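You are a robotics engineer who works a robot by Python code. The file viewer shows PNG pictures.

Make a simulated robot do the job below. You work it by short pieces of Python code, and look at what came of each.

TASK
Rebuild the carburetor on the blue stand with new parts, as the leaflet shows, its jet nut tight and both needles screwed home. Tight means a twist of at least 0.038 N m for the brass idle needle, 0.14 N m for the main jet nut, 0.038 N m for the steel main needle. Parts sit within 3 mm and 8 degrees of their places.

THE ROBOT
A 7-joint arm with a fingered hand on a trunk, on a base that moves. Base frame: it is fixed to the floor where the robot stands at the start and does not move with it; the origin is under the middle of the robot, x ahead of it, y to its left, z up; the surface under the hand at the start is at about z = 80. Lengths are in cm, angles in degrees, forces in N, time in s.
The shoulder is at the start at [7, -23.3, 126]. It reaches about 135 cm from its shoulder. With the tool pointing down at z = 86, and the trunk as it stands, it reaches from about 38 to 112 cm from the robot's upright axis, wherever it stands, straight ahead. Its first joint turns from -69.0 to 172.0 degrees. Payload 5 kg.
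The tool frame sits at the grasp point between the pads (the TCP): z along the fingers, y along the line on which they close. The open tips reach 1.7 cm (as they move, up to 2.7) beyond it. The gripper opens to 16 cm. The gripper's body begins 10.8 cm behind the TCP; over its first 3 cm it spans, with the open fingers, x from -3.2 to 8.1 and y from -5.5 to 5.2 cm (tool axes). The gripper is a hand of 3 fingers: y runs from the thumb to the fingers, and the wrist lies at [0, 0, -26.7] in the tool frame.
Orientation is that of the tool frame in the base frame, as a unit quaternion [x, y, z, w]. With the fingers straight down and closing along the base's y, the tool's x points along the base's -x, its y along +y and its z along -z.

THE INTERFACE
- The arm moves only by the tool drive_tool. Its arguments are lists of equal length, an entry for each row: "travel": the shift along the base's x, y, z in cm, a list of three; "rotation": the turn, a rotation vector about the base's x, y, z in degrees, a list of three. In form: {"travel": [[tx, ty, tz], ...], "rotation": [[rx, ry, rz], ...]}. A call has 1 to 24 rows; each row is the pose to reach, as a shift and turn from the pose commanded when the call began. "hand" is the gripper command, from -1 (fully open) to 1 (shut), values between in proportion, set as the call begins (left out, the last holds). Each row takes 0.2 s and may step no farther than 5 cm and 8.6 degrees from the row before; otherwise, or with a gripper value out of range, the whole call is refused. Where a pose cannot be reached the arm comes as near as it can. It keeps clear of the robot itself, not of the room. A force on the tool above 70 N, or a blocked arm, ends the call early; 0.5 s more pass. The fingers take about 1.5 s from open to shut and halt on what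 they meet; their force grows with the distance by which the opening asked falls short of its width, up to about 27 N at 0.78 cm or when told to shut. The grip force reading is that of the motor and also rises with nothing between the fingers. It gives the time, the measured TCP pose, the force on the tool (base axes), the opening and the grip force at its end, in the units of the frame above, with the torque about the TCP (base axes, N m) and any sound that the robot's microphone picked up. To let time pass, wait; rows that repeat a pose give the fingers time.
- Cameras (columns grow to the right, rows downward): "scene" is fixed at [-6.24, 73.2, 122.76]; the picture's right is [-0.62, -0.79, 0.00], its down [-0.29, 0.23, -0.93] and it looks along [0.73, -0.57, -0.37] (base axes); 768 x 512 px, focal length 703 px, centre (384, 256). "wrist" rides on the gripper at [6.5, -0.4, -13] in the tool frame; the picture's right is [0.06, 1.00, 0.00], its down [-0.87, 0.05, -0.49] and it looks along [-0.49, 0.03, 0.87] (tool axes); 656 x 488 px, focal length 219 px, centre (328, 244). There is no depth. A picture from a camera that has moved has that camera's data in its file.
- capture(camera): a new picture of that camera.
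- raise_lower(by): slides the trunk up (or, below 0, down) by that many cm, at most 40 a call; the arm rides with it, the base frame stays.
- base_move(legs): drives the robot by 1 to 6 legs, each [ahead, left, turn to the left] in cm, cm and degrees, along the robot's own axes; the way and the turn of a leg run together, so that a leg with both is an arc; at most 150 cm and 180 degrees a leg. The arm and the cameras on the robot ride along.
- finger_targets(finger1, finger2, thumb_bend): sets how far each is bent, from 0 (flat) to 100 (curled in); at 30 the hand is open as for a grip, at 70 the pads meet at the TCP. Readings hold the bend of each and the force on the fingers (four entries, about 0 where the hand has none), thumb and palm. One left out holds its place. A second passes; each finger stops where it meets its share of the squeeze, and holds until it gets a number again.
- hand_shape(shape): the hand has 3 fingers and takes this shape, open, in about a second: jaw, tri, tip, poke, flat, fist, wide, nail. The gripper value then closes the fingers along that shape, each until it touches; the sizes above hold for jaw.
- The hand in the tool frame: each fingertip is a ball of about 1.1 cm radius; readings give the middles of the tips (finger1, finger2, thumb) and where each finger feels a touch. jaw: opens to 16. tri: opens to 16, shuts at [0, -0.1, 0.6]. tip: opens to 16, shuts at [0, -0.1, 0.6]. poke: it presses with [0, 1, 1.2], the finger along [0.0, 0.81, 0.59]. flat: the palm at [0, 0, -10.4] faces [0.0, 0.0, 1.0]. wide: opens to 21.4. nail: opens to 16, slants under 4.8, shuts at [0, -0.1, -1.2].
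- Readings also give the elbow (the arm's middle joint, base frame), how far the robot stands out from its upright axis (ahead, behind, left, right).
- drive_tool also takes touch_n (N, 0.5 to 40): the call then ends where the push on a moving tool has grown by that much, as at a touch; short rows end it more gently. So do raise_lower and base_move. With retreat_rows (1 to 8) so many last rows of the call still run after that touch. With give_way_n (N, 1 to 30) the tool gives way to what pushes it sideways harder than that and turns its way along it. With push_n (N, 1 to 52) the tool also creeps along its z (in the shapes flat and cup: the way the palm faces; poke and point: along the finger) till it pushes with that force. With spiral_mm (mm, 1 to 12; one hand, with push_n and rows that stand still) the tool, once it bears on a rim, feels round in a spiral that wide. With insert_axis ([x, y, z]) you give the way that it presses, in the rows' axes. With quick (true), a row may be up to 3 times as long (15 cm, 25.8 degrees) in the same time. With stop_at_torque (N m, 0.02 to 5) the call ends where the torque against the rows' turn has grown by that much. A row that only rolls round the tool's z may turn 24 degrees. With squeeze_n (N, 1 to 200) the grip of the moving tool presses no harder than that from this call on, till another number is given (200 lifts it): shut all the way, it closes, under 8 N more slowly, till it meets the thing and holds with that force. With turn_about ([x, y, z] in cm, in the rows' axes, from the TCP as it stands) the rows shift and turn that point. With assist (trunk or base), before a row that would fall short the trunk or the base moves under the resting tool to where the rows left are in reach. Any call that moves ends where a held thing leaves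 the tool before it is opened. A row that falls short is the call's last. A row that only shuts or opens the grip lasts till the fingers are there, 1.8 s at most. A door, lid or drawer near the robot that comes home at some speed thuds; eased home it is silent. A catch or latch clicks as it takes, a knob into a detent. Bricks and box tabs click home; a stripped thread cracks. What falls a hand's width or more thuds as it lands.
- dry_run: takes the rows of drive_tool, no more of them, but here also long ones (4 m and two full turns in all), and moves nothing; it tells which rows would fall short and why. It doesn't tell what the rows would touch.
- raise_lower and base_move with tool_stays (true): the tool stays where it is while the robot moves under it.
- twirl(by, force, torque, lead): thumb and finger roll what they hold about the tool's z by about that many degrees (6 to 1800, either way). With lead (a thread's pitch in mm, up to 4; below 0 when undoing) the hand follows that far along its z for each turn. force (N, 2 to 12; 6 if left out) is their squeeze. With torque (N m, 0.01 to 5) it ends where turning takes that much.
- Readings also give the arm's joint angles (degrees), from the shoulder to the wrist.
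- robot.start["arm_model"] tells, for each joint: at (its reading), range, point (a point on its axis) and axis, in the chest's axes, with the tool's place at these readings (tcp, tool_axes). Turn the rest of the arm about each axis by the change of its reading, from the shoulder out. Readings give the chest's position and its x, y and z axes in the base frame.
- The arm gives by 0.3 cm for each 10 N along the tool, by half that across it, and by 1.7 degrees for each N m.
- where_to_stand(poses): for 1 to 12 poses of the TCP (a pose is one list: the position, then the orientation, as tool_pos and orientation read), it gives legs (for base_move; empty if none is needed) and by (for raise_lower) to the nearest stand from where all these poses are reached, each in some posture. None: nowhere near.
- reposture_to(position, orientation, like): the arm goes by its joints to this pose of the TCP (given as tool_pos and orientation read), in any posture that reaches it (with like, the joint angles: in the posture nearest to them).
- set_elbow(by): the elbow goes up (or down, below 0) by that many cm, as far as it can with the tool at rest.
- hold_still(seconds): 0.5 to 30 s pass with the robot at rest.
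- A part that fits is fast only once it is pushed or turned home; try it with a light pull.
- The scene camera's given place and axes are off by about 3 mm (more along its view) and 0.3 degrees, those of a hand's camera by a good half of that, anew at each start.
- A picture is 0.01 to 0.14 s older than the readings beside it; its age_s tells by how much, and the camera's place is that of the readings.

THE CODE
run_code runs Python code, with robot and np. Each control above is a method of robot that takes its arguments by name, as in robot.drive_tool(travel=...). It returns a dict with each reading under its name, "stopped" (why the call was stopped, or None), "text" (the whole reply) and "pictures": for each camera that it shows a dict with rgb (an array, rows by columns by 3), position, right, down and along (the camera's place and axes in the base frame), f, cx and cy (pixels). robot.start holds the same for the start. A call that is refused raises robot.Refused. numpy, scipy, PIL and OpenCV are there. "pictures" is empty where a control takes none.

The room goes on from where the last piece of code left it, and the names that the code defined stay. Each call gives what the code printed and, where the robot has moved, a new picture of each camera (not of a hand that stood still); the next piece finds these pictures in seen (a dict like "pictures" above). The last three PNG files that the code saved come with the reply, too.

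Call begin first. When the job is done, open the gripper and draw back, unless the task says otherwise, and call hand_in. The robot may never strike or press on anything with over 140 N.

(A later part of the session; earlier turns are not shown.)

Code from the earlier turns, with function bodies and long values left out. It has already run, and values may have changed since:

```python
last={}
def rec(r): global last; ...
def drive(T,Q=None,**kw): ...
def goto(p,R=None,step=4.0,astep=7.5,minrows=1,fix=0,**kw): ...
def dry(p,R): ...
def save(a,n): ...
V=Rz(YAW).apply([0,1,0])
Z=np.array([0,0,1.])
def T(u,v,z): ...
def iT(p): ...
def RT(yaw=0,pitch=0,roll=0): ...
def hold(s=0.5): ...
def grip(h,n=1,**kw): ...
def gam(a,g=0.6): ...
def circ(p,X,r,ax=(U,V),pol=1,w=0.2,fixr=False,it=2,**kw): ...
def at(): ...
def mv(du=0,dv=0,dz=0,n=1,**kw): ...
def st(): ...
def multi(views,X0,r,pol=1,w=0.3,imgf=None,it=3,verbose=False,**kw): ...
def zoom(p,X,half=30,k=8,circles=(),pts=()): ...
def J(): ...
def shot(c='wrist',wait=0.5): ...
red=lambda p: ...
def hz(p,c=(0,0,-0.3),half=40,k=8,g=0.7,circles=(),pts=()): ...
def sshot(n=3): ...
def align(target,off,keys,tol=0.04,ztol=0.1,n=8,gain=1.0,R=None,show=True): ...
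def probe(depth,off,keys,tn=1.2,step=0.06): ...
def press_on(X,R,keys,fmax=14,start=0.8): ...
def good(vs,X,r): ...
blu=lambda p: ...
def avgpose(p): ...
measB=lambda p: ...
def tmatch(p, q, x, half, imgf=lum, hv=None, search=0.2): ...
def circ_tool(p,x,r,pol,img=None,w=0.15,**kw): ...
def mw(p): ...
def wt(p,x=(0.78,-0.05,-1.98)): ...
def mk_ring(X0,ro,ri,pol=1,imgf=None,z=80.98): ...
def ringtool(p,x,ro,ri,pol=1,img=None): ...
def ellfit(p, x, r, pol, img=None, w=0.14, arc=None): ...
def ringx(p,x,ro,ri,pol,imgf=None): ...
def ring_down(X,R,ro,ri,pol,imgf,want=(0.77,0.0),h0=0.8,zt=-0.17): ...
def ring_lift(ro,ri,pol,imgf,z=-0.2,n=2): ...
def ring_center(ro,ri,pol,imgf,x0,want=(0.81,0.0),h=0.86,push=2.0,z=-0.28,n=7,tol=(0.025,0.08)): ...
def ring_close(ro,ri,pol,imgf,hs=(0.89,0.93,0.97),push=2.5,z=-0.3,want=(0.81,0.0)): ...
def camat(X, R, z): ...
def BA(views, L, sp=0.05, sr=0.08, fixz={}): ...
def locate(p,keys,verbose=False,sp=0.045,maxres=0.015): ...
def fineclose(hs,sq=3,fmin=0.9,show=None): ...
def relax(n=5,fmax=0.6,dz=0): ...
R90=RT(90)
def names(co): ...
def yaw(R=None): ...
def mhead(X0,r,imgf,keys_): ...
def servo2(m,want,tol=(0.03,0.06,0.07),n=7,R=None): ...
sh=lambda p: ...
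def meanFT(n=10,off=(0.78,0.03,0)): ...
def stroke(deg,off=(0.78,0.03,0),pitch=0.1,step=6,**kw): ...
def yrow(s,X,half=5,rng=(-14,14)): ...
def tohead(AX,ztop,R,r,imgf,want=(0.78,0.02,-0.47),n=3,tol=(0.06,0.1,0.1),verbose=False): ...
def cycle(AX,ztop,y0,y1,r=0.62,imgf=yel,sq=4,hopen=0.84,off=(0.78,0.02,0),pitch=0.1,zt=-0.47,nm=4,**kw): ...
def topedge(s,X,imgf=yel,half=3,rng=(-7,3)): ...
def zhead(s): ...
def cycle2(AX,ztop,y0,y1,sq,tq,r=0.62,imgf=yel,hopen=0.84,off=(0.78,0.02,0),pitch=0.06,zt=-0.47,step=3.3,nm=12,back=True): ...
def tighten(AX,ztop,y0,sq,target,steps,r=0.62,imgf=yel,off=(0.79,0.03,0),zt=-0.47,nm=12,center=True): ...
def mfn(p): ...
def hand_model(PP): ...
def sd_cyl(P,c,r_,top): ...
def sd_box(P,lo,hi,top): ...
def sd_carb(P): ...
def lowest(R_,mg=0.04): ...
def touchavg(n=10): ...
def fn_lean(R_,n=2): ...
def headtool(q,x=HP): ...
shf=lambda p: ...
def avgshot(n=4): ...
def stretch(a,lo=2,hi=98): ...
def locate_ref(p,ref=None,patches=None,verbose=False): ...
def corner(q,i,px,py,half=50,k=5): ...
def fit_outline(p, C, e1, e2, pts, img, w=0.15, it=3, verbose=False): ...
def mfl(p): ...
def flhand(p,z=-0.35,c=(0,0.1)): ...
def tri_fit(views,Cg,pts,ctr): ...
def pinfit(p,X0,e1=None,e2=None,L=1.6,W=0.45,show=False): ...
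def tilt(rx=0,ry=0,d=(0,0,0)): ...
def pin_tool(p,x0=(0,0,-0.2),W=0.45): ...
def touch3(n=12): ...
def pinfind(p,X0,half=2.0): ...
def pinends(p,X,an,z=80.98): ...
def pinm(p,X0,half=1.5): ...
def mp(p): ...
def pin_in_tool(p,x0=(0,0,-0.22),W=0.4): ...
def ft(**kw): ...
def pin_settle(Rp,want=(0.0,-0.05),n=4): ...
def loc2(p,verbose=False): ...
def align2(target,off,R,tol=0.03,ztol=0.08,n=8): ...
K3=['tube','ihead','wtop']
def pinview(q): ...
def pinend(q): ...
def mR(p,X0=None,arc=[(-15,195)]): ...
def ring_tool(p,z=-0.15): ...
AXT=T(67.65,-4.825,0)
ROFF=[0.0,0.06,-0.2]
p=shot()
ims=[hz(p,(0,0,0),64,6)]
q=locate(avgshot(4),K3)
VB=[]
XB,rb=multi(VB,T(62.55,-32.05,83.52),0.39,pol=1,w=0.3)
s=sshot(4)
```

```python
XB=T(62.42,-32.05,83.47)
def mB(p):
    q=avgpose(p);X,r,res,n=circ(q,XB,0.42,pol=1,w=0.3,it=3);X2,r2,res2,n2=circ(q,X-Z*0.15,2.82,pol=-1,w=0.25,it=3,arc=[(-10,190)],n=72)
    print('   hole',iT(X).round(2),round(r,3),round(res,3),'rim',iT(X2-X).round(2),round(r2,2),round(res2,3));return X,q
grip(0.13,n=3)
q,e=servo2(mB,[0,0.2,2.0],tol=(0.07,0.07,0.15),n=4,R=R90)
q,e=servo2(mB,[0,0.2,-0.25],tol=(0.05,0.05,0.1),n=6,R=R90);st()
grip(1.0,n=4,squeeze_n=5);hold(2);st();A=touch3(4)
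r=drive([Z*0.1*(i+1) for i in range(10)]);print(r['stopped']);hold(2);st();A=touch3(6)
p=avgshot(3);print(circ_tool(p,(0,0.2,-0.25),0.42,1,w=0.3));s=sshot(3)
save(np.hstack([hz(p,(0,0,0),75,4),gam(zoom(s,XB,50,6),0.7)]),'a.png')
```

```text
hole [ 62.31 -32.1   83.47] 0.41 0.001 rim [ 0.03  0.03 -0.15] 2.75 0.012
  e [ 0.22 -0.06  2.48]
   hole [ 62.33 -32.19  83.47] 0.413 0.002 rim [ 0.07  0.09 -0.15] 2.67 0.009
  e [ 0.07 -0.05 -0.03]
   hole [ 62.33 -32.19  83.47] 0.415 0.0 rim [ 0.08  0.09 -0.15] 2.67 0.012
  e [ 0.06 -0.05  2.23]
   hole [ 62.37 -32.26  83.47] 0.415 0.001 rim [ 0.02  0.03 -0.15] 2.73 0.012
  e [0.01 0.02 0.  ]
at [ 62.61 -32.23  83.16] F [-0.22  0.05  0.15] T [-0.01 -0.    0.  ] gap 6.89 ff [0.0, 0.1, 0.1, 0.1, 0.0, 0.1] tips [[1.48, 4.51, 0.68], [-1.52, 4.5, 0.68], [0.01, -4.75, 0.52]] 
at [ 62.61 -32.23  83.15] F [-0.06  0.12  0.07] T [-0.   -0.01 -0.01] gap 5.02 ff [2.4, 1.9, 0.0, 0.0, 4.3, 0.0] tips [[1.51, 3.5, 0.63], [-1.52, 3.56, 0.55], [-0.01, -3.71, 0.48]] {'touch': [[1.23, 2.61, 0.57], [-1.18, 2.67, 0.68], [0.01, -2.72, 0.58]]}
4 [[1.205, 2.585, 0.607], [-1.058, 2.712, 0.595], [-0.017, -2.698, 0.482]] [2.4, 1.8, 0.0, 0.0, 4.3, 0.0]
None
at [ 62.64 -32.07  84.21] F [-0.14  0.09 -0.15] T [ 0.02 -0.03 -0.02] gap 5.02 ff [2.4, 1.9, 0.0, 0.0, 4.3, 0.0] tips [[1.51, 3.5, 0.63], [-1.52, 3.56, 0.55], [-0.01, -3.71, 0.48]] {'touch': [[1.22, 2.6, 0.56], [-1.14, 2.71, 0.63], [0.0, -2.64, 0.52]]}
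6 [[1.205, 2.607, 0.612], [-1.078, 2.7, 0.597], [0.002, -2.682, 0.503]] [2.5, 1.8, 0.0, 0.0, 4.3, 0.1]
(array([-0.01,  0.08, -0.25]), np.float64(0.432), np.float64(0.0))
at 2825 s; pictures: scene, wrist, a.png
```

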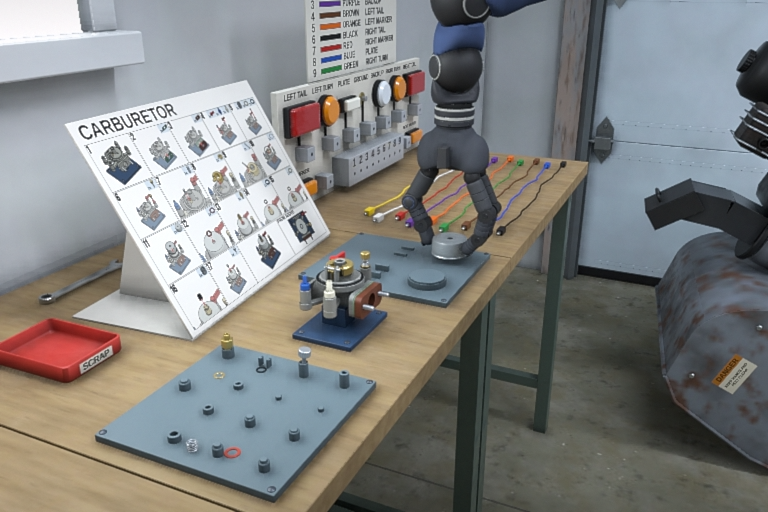

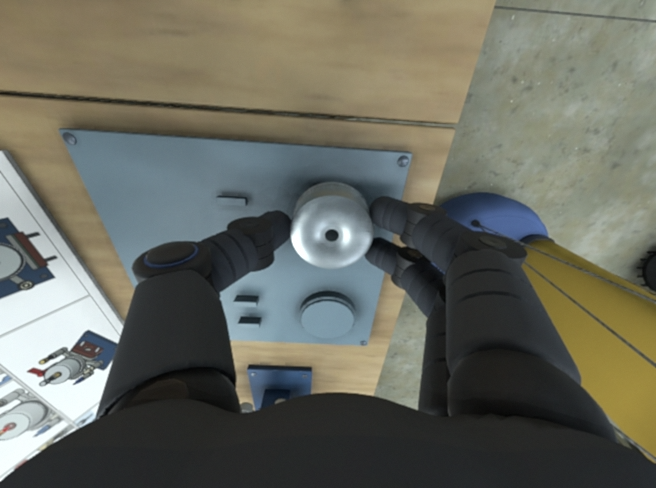

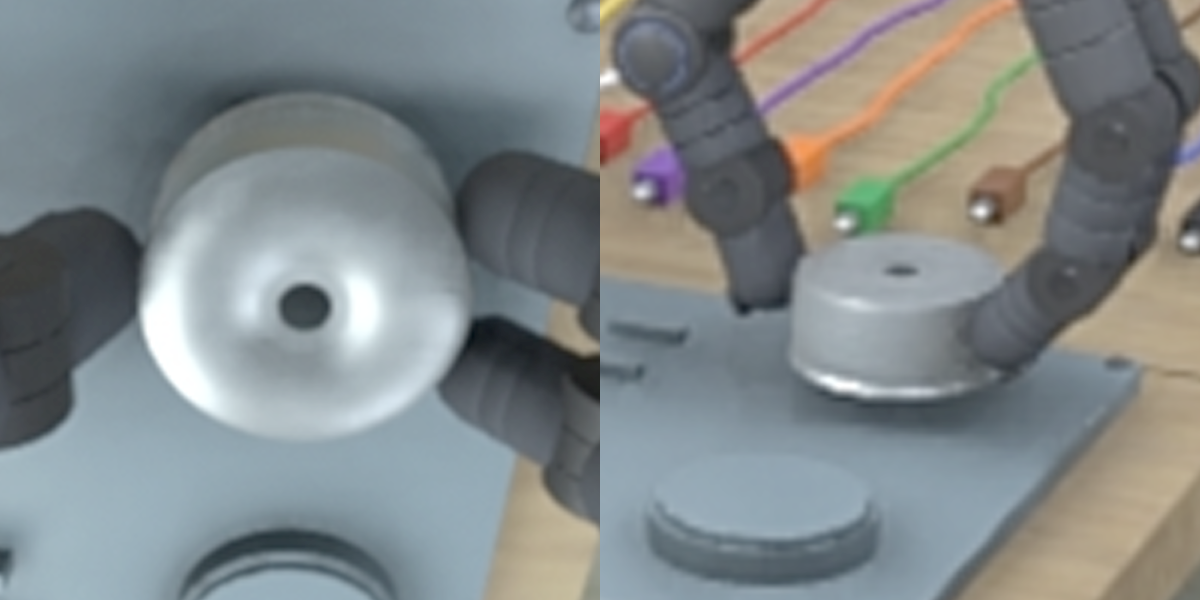

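```python
goto(T(62.6,-32,93.5),R90,step=1.0);goto(T(67.7,-4.8,93.5),R90,step=1.2);st()
BOFF=[-0.01,0.09,2.3]
q,d=align(AXT+Z*89.9+V*0.04,BOFF,['ihead','wtop'],tol=0.04,ztol=0.12,n=7,R=R90)
p=avgshot(3);q=locate(p,['ihead','wtop'],verbose=True);print(circ_tool(q,(0,0.1,-0.28),0.42,1,w=0.3));s=sshot(3);st()
save(np.hstack([hz(q,(0,0,1.5),100,4,circles=[((0,0.09,2.3),2.95)]),gam(zoom(s,AXT+Z*89.5,50,8,circles=[(AXT+Z*89.9,2.95)]),0.7)]),'a.png')
```

```text
at [67.74 -4.87 93.39] F [ 0.18 -0.09 -1.6 ] T [ 0.   -0.01  0.02] gap 4.93 ff [2.0, 2.7, 0.0, 0.0, 4.7, 0.0] tips [[1.5, 3.43, 0.77], [-1.52, 3.56, 0.55], [-0.01, -3.71, 0.48]] {'touch': [[1.22, 2.68, 0.62], [-1.16, 2.82, 0.59], [-0.09, -2.66, 0.46]]}
  err [0.05, 0.099, -1.144] 1
  err [0.007, -0.056, 0.061] 2
  err [-0.056, -0.045, -0.088] 0
  err [0.056, -0.009, 0.028] 2
  err [0.012, -0.002, -0.002] 2
    ihead [-0.091, -0.022, 0.0] 0.629 0.019 48
    wtop [-0.074, -0.017, 0.0] 0.105 0.01 45
(array([ 0.03,  0.11, -0.28]), np.float64(0.427), np.float64(0.0))
at [67.7  -4.78 92.25] F [ 0.01  0.09 -0.15] T [0.01 0.03 0.01] gap 4.93 ff [2.5, 2.4, 0.0, 0.0, 5.1, 0.0] tips [[1.5, 3.43, 0.77], [-1.52, 3.56, 0.55], [-0.01, -3.71, 0.48]] {'touch': [[1.16, 2.71, 0.72], [-1.14, 2.8, 0.59], [0.07, -2.7, 0.53]]}
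at 2839 s; pictures: scene, wrist, a.png
```

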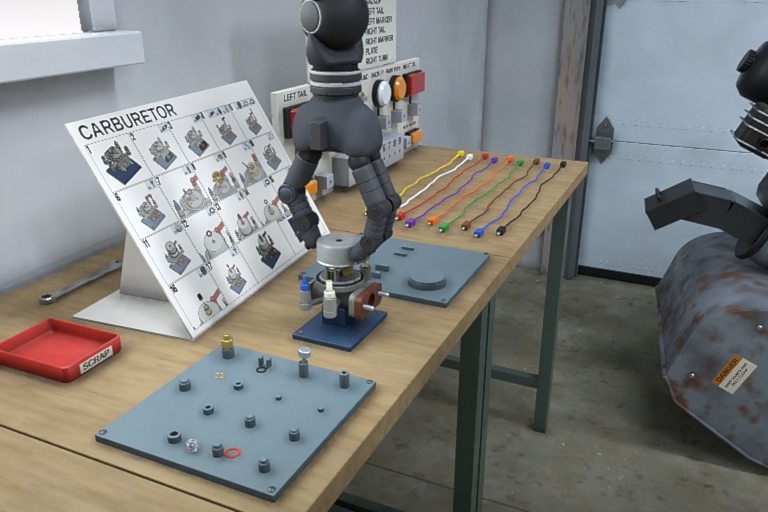

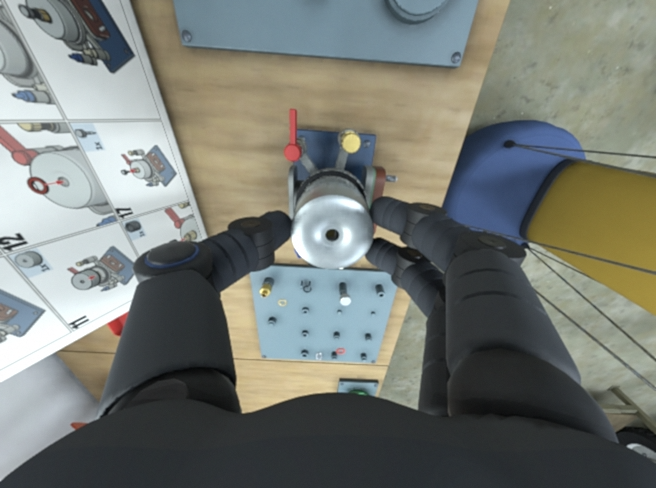

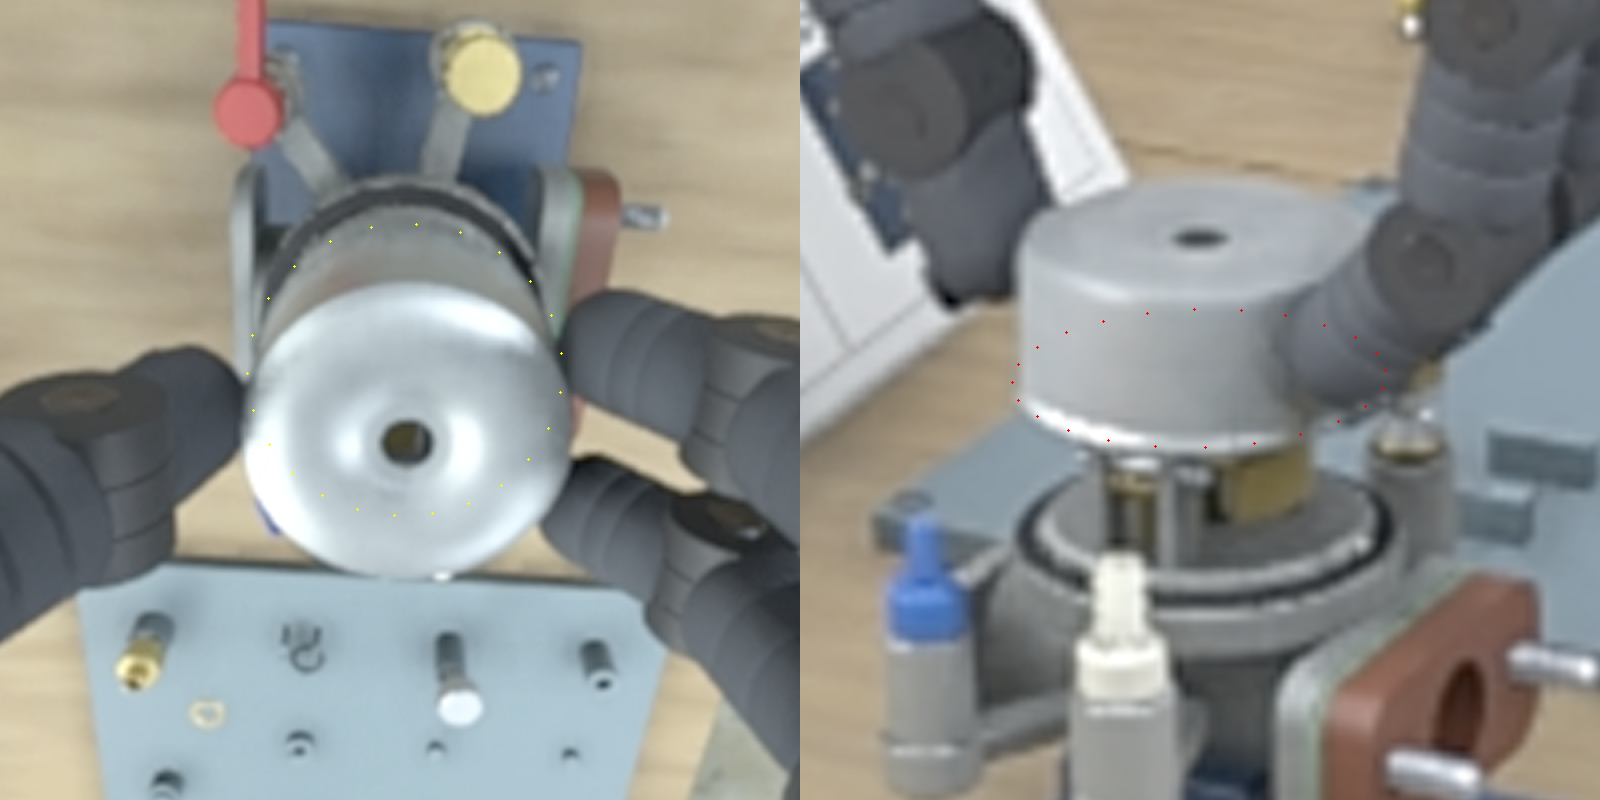

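```python
locate.__defaults__=(False,0.045,0.025)
BOFF=[0.01,0.10,2.3]
mv(dv=0.04)
q,X=probe(1.0,BOFF,['ihead','wtop'],tn=1.2,step=0.07)
if not last['stopped'] and X[2]<89.1:
    q,d=align(AXT+Z*88.0+V*0.02,BOFF,['ihead','wtop'],tol=0.04,ztol=0.15,n=6,R=R90)
p=avgshot(3);q=locate(p,['ihead','wtop'],verbose=True);print(circ_tool(q,(0,0.1,-0.28),0.42,1,w=0.3));s=sshot(3);st()
save(np.hstack([hz(q,(0,0,1.5),100,4,circles=[((0,0.09,2.3),2.95)]),gam(zoom(s,AXT+Z*88.5,50,8),0.7)]),'a.png')
```

```text
probe free [67.62, -4.826, 88.917] F [-0.19 -0.   -0.19] ff [2.5, 2.4, 0.1, 0.0, 5.0, 0.1]
  err [0.027, 0.025, -0.921] 2
  err [-0.027, -0.022, -0.001] 2
    ihead [0.022, -0.006, 0.0] 0.634 0.012 48
    wtop [0.015, 0.032, 0.0] 0.116 0.0 48
(array([ 0.02,  0.11, -0.28]), np.float64(0.428), np.float64(0.0))
at [67.92 -4.8  90.24] F [0.3  0.12 0.26] T [0.   0.04 0.01] gap 4.93 ff [2.5, 2.5, 0.0, 0.1, 5.0, 0.1] tips [[1.5, 3.43, 0.77], [-1.52, 3.56, 0.55], [-0.01, -3.71, 0.48]] {'touch': [[1.22, 2.71, 0.75], [-1.17, 2.84, 0.53], [0.03, -2.75, 0.55]]}
at 2846 s; pictures: scene, wrist, a.png
```

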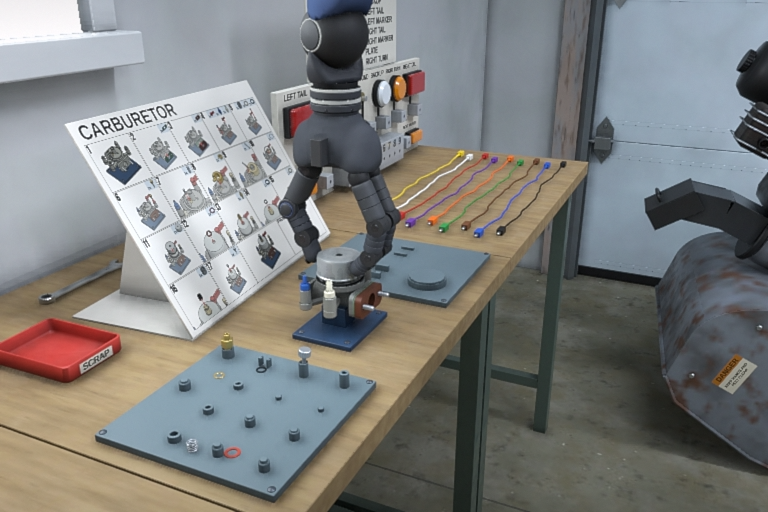

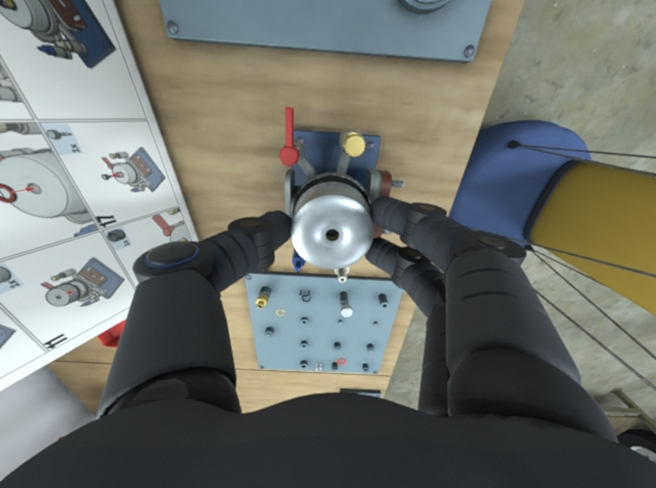

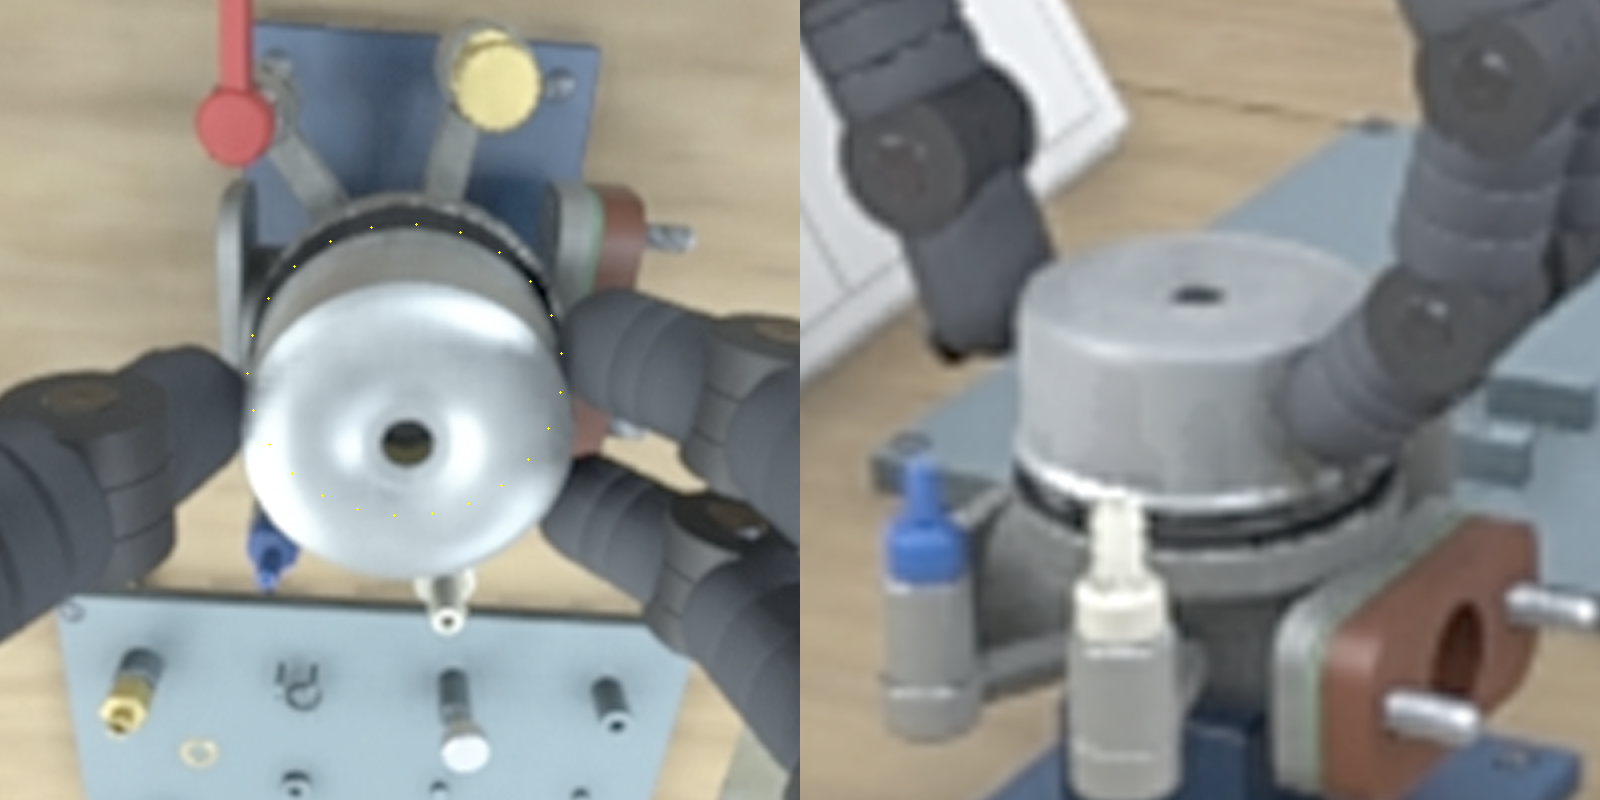

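```python
q,d=align(AXT+Z*87.75,BOFF,['ihead','wtop'],tol=0.03,ztol=0.1,n=6,R=R90)
q,X=probe(0.7,BOFF,['ihead','wtop'],tn=1.5,step=0.05);st()
p=avgshot(3);q=locate(p,['ihead','wtop'],verbose=True);print(circ_tool(q,(0,0.1,-0.28),0.42,1,w=0.3));s=sshot(4)
save(np.hstack([hz(q,(0,0,1.5),100,4),gam(zoom(s,AXT+Z*88.5,50,8),0.7)]),'a.png')
```

```text
err [-0.026, -0.037, -0.252] 2
  err [0.01, 0.015, 0.009] 2
probe TOUCH [67.605, -4.874, 87.497] F [ 1.49 -1.05  0.5 ] ff [2.8, 2.0, 0.1, 0.1, 5.7, 0.1]
at [67.7  -4.86 89.82] F [ 1.49 -1.05  0.5 ] T [-0.05 -0.04  0.  ] gap 4.95 ff [2.8, 2.0, 0.1, 0.1, 5.7, 0.1] tips [[1.5, 3.43, 0.77], [-1.52, 3.56, 0.55], [-0.01, -3.71, 0.48]] {'touch': [[1.25, 2.67, 0.72], [-1.15, 2.69, 0.6], [0.04, -2.68, 0.49]]}
    ihead [-0.013, 0.009, 0.0] 0.629 0.011 48
    wtop [-0.006, -0.019, 0.0] 0.109 0.01 48
(array([ 0.03,  0.1 , -0.28]), np.float64(0.426), np.float64(0.001))
at 2852 s; pictures: scene, wrist, a.png
```

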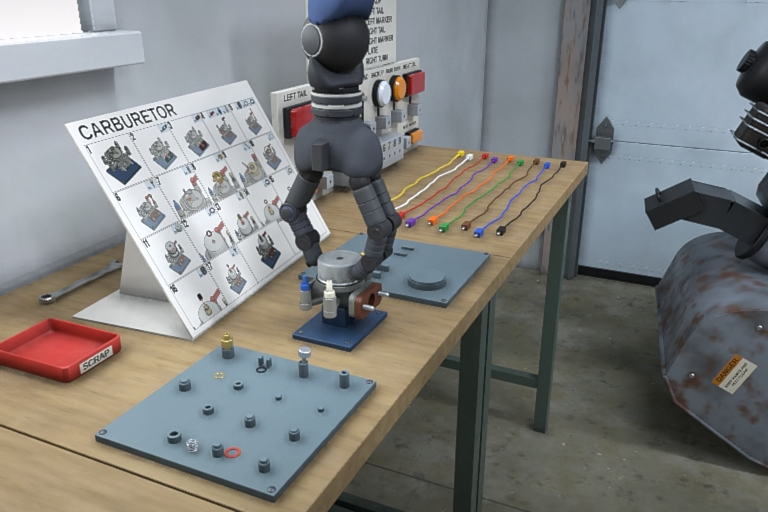

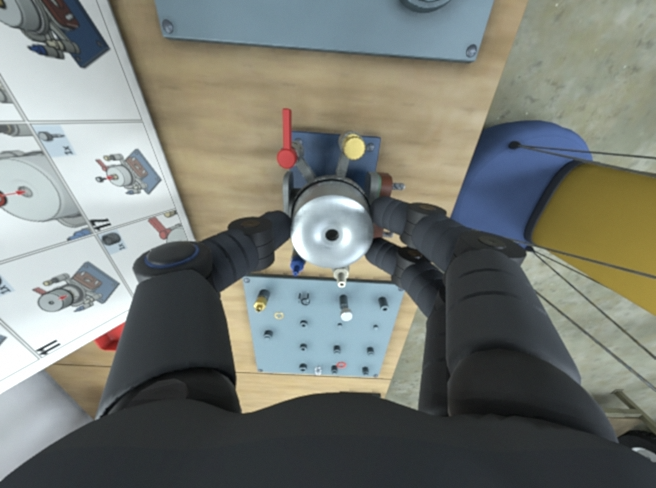

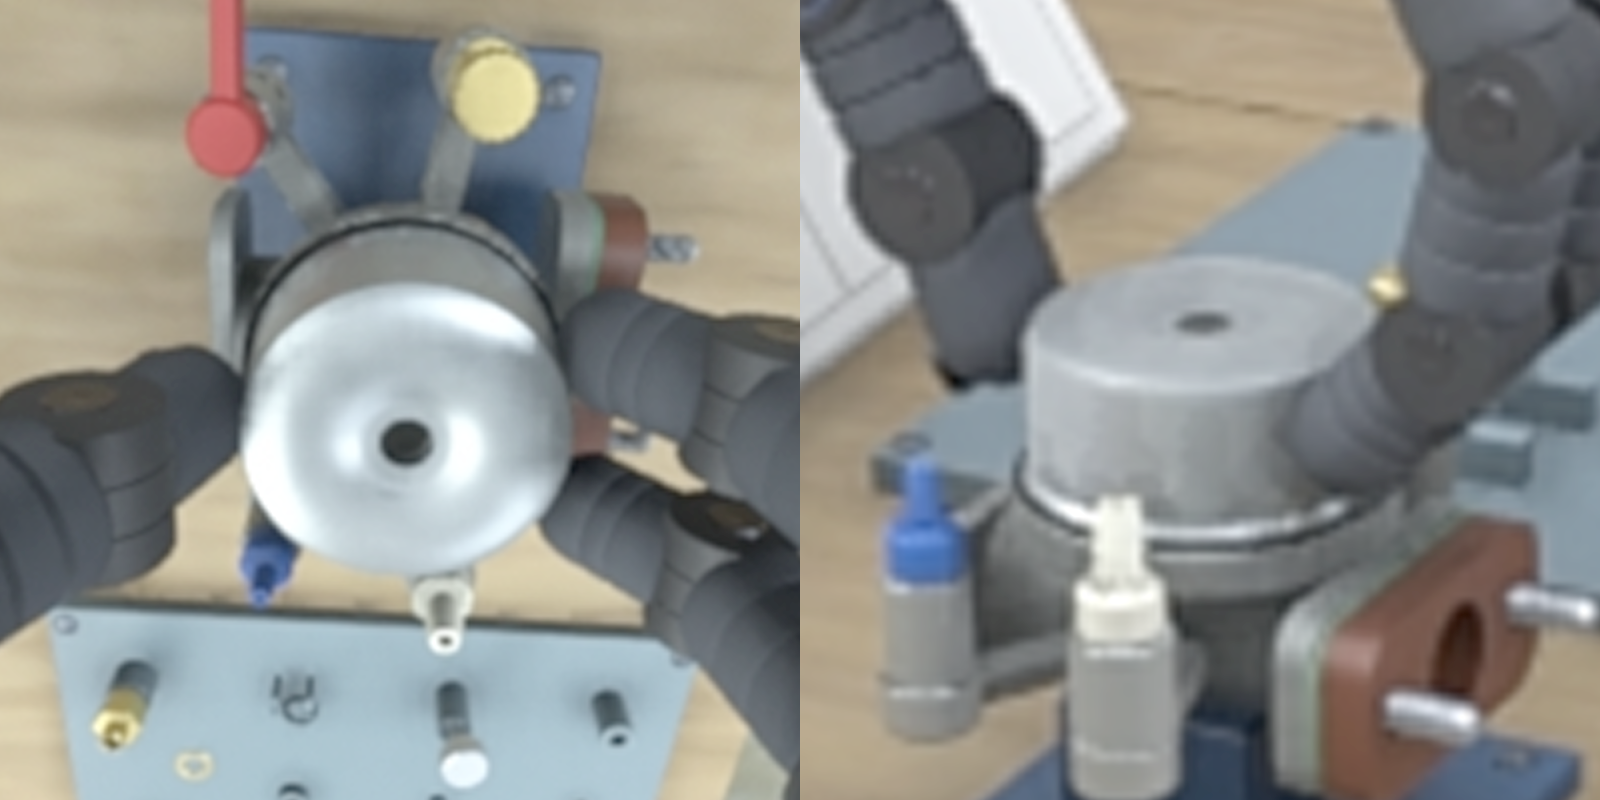

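```python
relax(4,0.6)
for k in range(3):
    q,X=probe(0.3,BOFF,['ihead','wtop'],tn=1.5,step=0.04)
    if last['mean force'][2]>1.3: break
    relax(3,0.6)
st();p=avgshot(3);q=locate(p,['ihead','wtop']);print(circ_tool(q,(0,0.1,-0.28),0.42,1,w=0.3));s=sshot(4)
save(np.hstack([hz(q,(0,0,1.5),100,4),gam(zoom(s,AXT+Z*88.5,50,8),0.7)]),'a.png')
```

```text
relax [ 1.1  -1.39  0.3 ] [2.8, 1.9, 0.0, 0.0, 5.8, 0.0]
   relax [ 0.17 -0.82 -0.26] [3.0, 2.3, 0.1, 0.1, 5.1, 0.0]
   relax [-0.13 -0.39 -0.41] [3.0, 2.3, 0.0, 0.0, 5.1, 0.0]
probe TOUCH [67.646, -4.912, 87.424] F [-0.35 -0.21  0.09] ff [1.7, 2.0, 0.0, 0.0, 3.6, 0.0]
   relax [-0.17 -0.    0.3 ] [1.7, 1.8, 0.0, 0.1, 3.6, 0.0]
probe TOUCH [67.696, -4.922, 87.4] F [-0.02 -0.7   1.22] ff [2.1, 2.3, 0.0, 0.0, 4.0, 0.0]
   relax [-0.16 -0.47  0.93] [2.1, 2.1, 0.1, 0.0, 4.0, 0.1]
probe TOUCH [67.654, -4.898, 87.381] F [ 0.33 -0.76  0.63] ff [1.9, 1.9, 0.0, 0.0, 4.2, 0.0]
   relax [ 0.62 -0.52  1.05] [1.9, 2.0, 0.1, 0.0, 4.1, 0.1]
   relax [ 0.34 -0.28  1.27] [2.0, 2.0, 0.0, 0.0, 4.2, 0.1]
at [67.69 -4.86 89.69] F [ 0.34 -0.28  1.27] T [-0.04  0.03 -0.02] gap 4.7 ff [2.0, 2.0, 0.0, 0.0, 4.2, 0.1] tips [[1.57, 3.29, 0.59], [-1.58, 3.27, 0.53], [0.0, -3.41, 0.39]] {'touch': [[1.16, 2.63, 0.64], [-1.15, 2.68, 0.63], [-0.03, -2.71, 0.41]]}
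(array([-0.02,  0.09, -0.28]), np.float64(0.428), np.float64(0.001))
at 2865 s; pictures: scene, wrist, a.png
```

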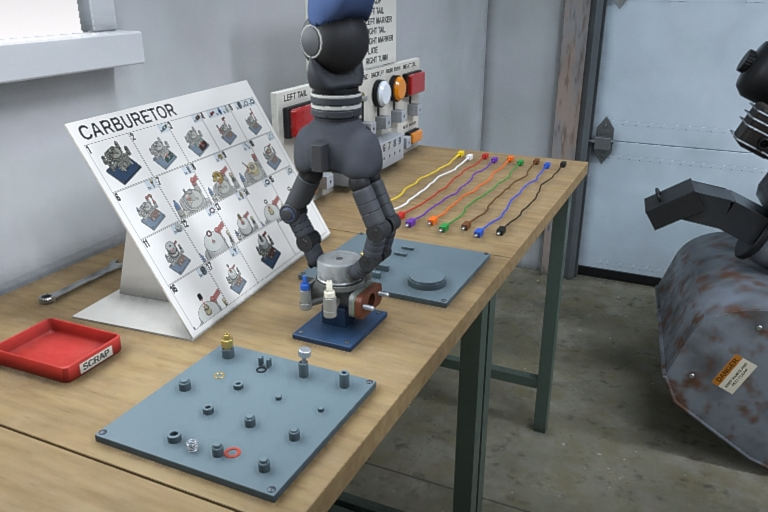

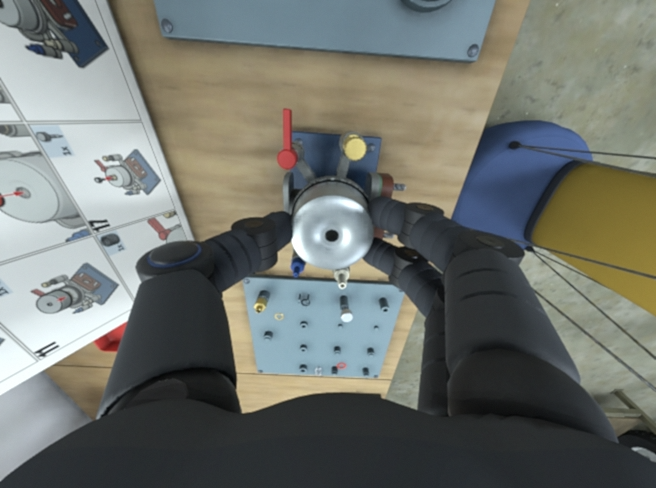

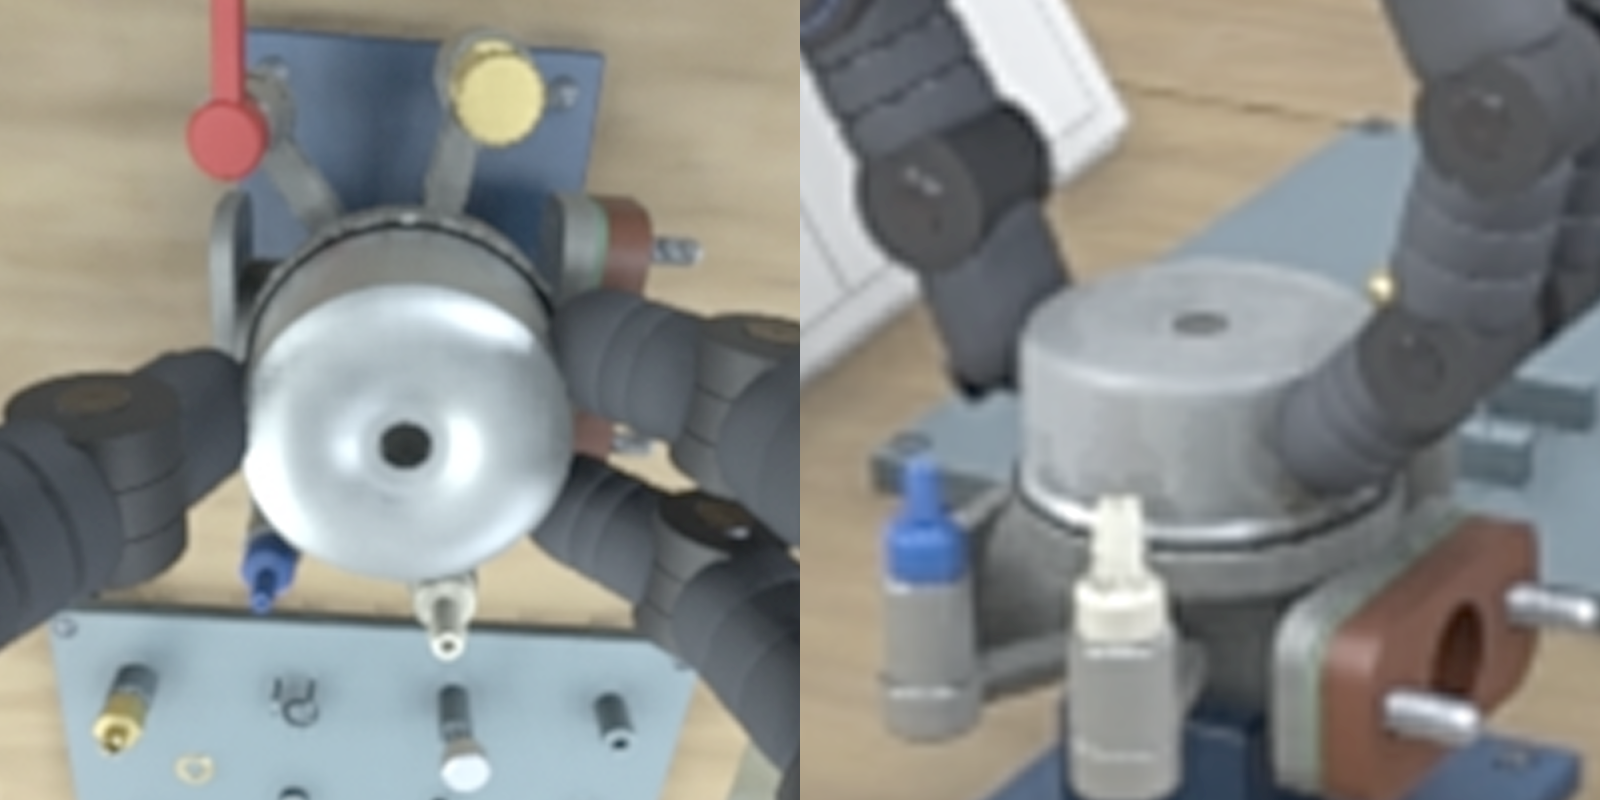

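```python
grip(0.15,n=4);hold(0.5);st();r=drive([Z*0.3*(i+1) for i in range(10)])
VV=[]
for (u,v,z) in [(67.7,-4.8,94),(67.7,1.7,94),(63,-2,94),(72,-2,94)]:
    goto(T(u,v,z),R90,step=2);VV.append(locate(avgshot(3),['ihead','wtop']))
XH,rh=multi(VV,AXT+Z*90,0.42,pol=1,w=0.3)
goto(T(67.7,6,95),R90,step=2);s=sshot(5)
save(np.hstack([gam(zoom(VV[1],AXT+Z*89,80,5),0.9),gam(zoom(s,AXT+Z*88.5,50,8),0.8)]),'a.png')
```

```text
at [67.77 -4.84 89.59] F [-0.17  0.11  0.02] T [-0.    0.04 -0.03] gap 6.77 ff [0.1, 0.0, 0.0, 0.0, 0.0, 0.0] tips [[1.52, 4.4, 0.6], [-1.55, 4.37, 0.67], [0.04, -4.64, 0.48]] 
[67.64 -4.73 89.69] r 0.43 n 4 res px 1.2
at 2878 s; pictures: scene, wrist, a.png
```

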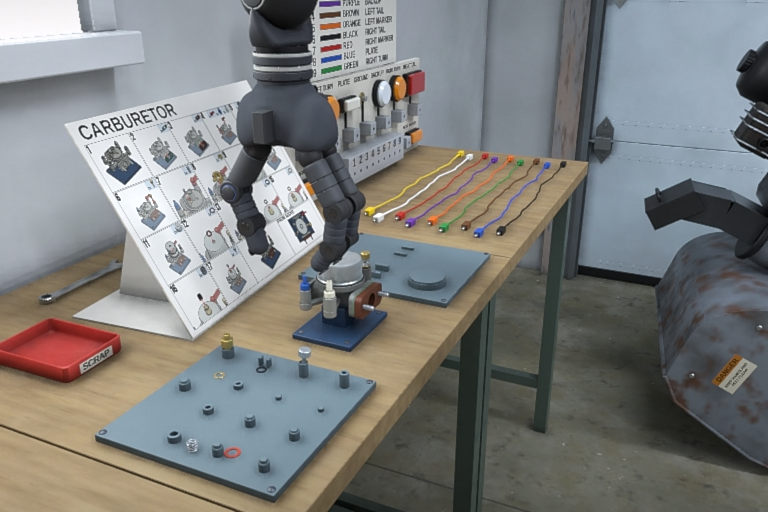

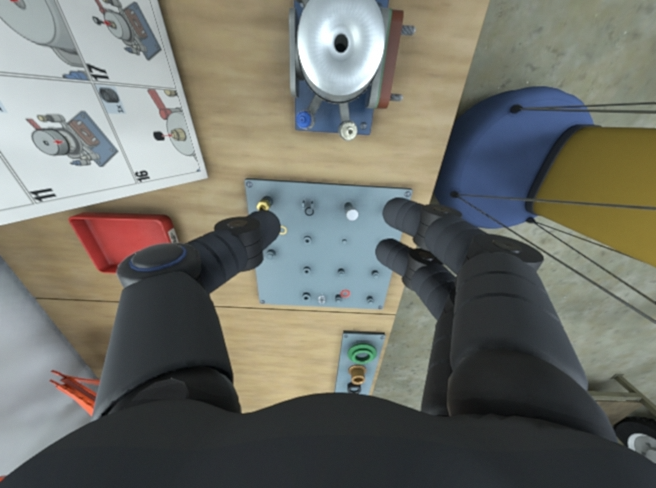

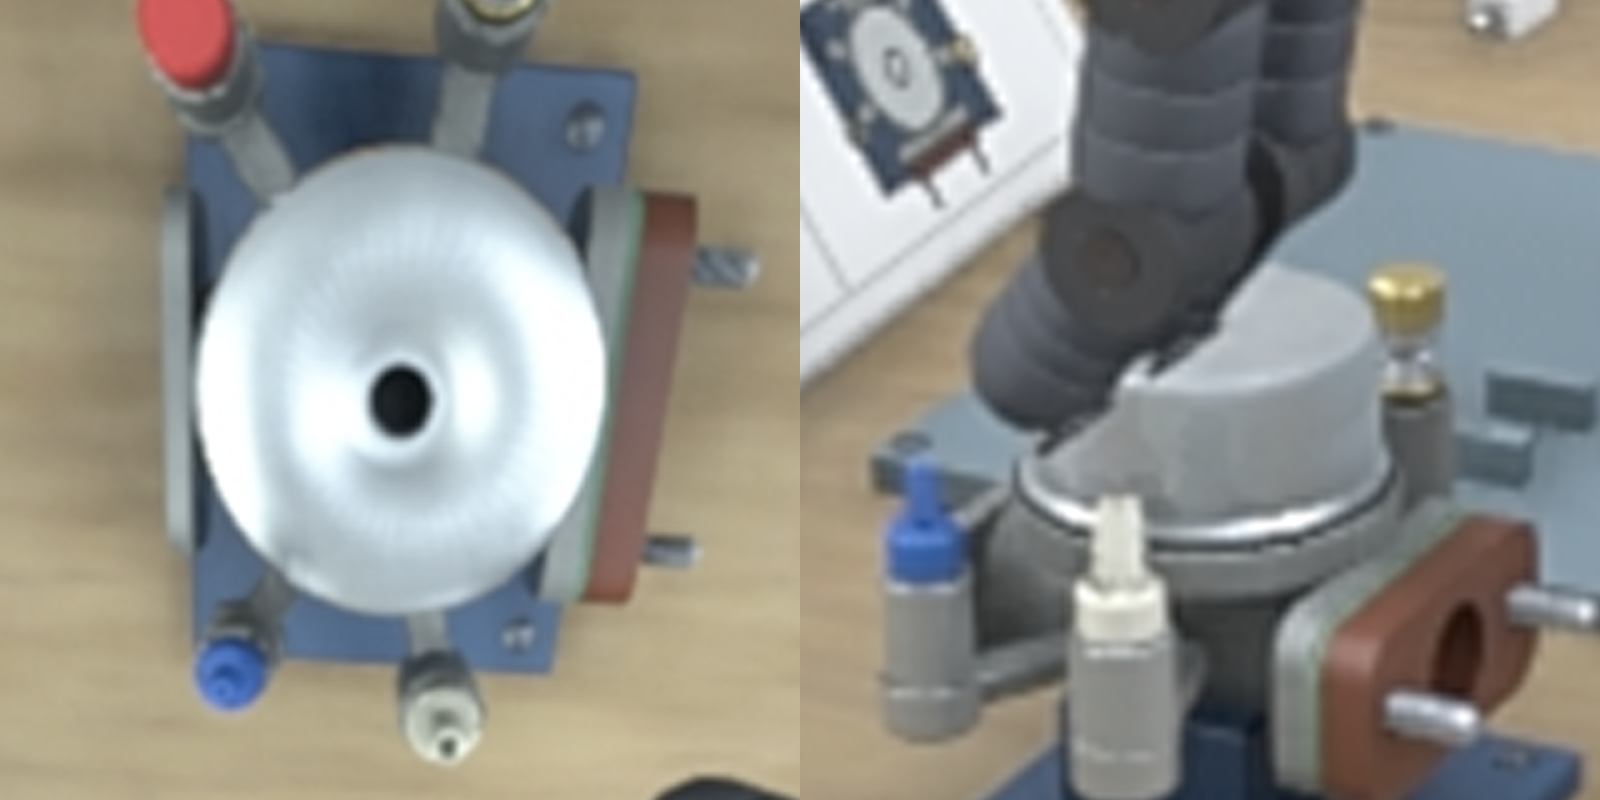

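```python
for q in VV:
    print([ (iT(c[0]).round(2),round(c[1],3),round(c[2],3)) for c in (circ(q,AXT+Z*89.9,0.42,pol=1,w=0.25,it=3),)], iT(q['position']).round(1))
goto(T(66,18,93),R90,step=3)
rec(robot.hand_shape(shape='nail'));grip(0.7,n=6,squeeze_n=4)
R29=RT(29);print(dry(T(64.6,24.2,82),R29)[:100])
goto(T(64.6,24.2,88),R29,step=2,astep=6);J()
goto(T(64.6,24.2,84),R29,step=1.5);p=avgpose(avgshot(3))
XW=T(63.94,23.79,81.0)
print([ (iT(c[0]).round(2),round(c[1],3),round(c[2],3)) for c in (circ(p,XW,0.82,pol=-1,w=0.3,it=3,img=red(p)),circ(p,XW,0.46,pol=1,w=0.2,it=3,img=red(p)))])
s=sshot(3);save(np.hstack([gam(zoom(p,XW,70,5),0.8),zoom(s,XW,35,10)]),'a.png')
```

```text
[(array([67.65, -4.83, 89.9 ]), np.float64(0.426), np.float64(0.01))] [ 68.1 -11.3 107. ]
[(array([67.66, -4.8 , 89.9 ]), np.float64(0.429), np.float64(0.0))] [ 68.1  -4.9 106.9]
[(array([67.63, -4.83, 89.9 ]), np.float64(0.427), np.float64(0.001))] [ 63.4  -8.5 106.9]
[(array([67.7 , -4.81, 89.9 ]), np.float64(0.427), np.float64(0.009))] [ 72.4  -8.3 107. ]
every row is in reach
fingertips at the last pose, as now bent (base frame): [[43.9, 50.8, 83.2], [4
J [105.0, 7.5, -109.9, 95.6, -70.8, 13.0, 58.7] chest z 123.82 elbow [ 53.42 -15.24 137.42] at [64.63 24.14 88.1 ] None
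[(array([64.  , 23.79, 81.  ]), np.float64(0.783), np.float64(0.001)), (array([64.  , 23.78, 81.  ]), np.float64(0.457), np.float64(0.0))]
at 2888 s; pictures: scene, wrist, a.png
```

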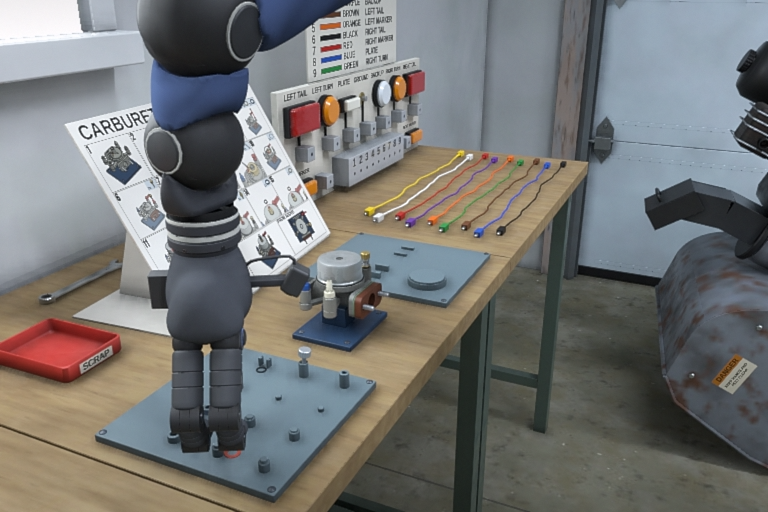

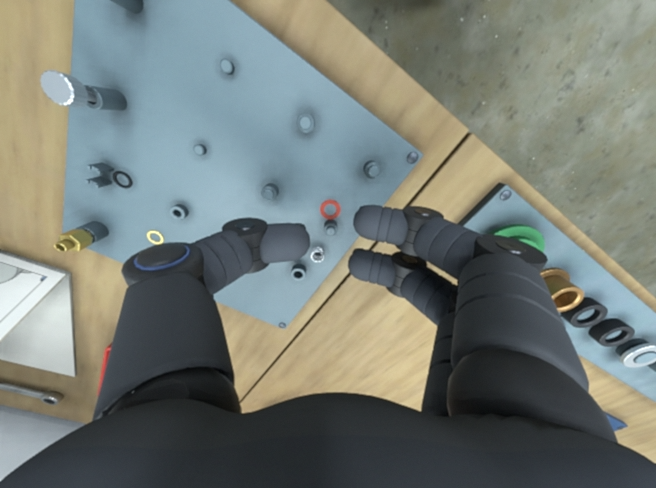

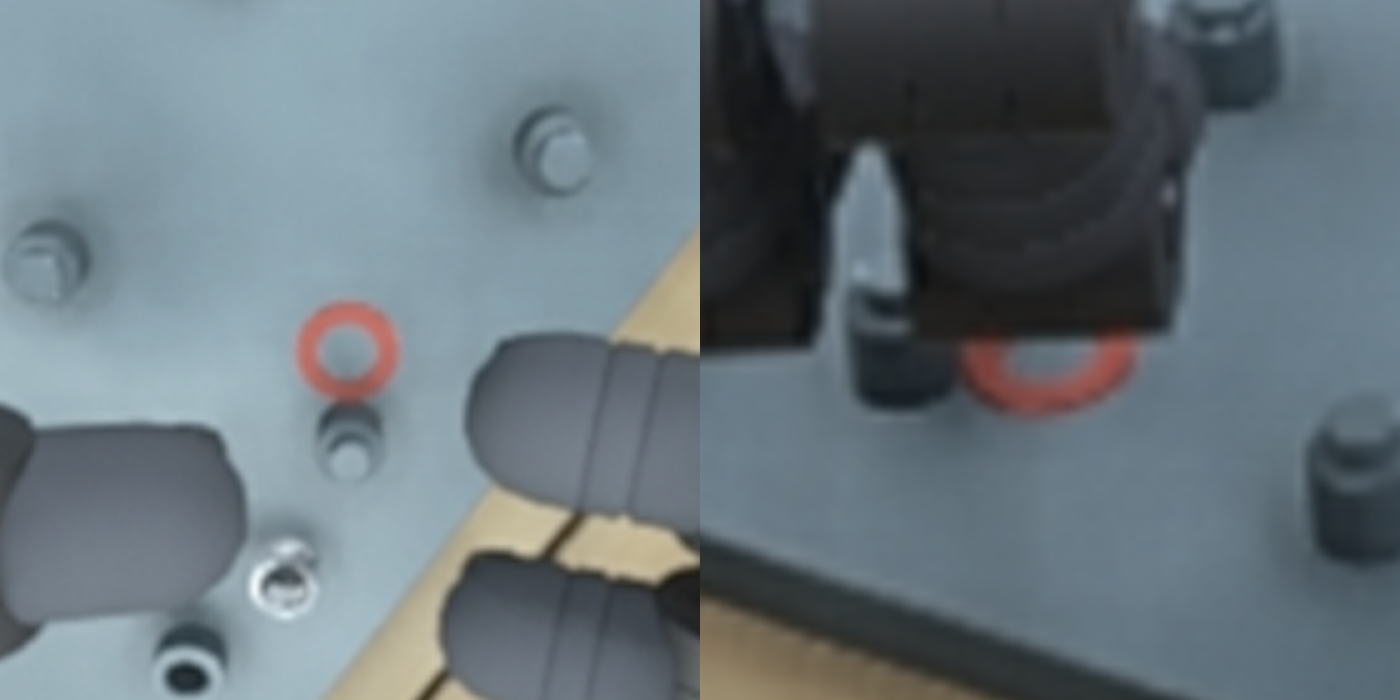

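```python
XW=T(64.0,23.79,81.0)
p=ring_down(XW,R29,0.785,0.457,-1,red,want=(0.79,0.0),h0=0.77,zt=-0.22)
ims=[hz(p,(0.8,0,-0.3),36,6,circles=[((0.79,0,-0.22),0.785)])]
save(np.hstack(ims),'a.png')
```

```text
ring [63.91 23.83 80.98] 0.786 0.001 [-0.01 -0.    0.  ] 0.46 0.005
  err [-0.08  0.07 -0.03]
   ring [64.04 23.79 80.98] 0.784 0.001 [-0.01 -0.    0.  ] 0.461 0.005
  err [-0.    0.01 -0.06]
down (array([ 0.8 , -0.06, -0.22]), array([ 0.79, -0.07, -0.22]), np.float64(0.001), np.float64(0.007))
at [64.7  24.34 80.79] F [-0.3   0.45  0.65] T [ 0.03  0.01 -0.01] gap 1.83 ff [0.3, 0.3, 0.0, 0.0, 0.0, 0.1] tips [[1.46, 1.99, -1.16], [-1.5, 2.01, -1.09], [-0.02, -2.12, -1.29]] {'touch': [[1.47, 2.04, -0.05], None, None]}
at 2896 s; pictures: scene, wrist, a.png
```

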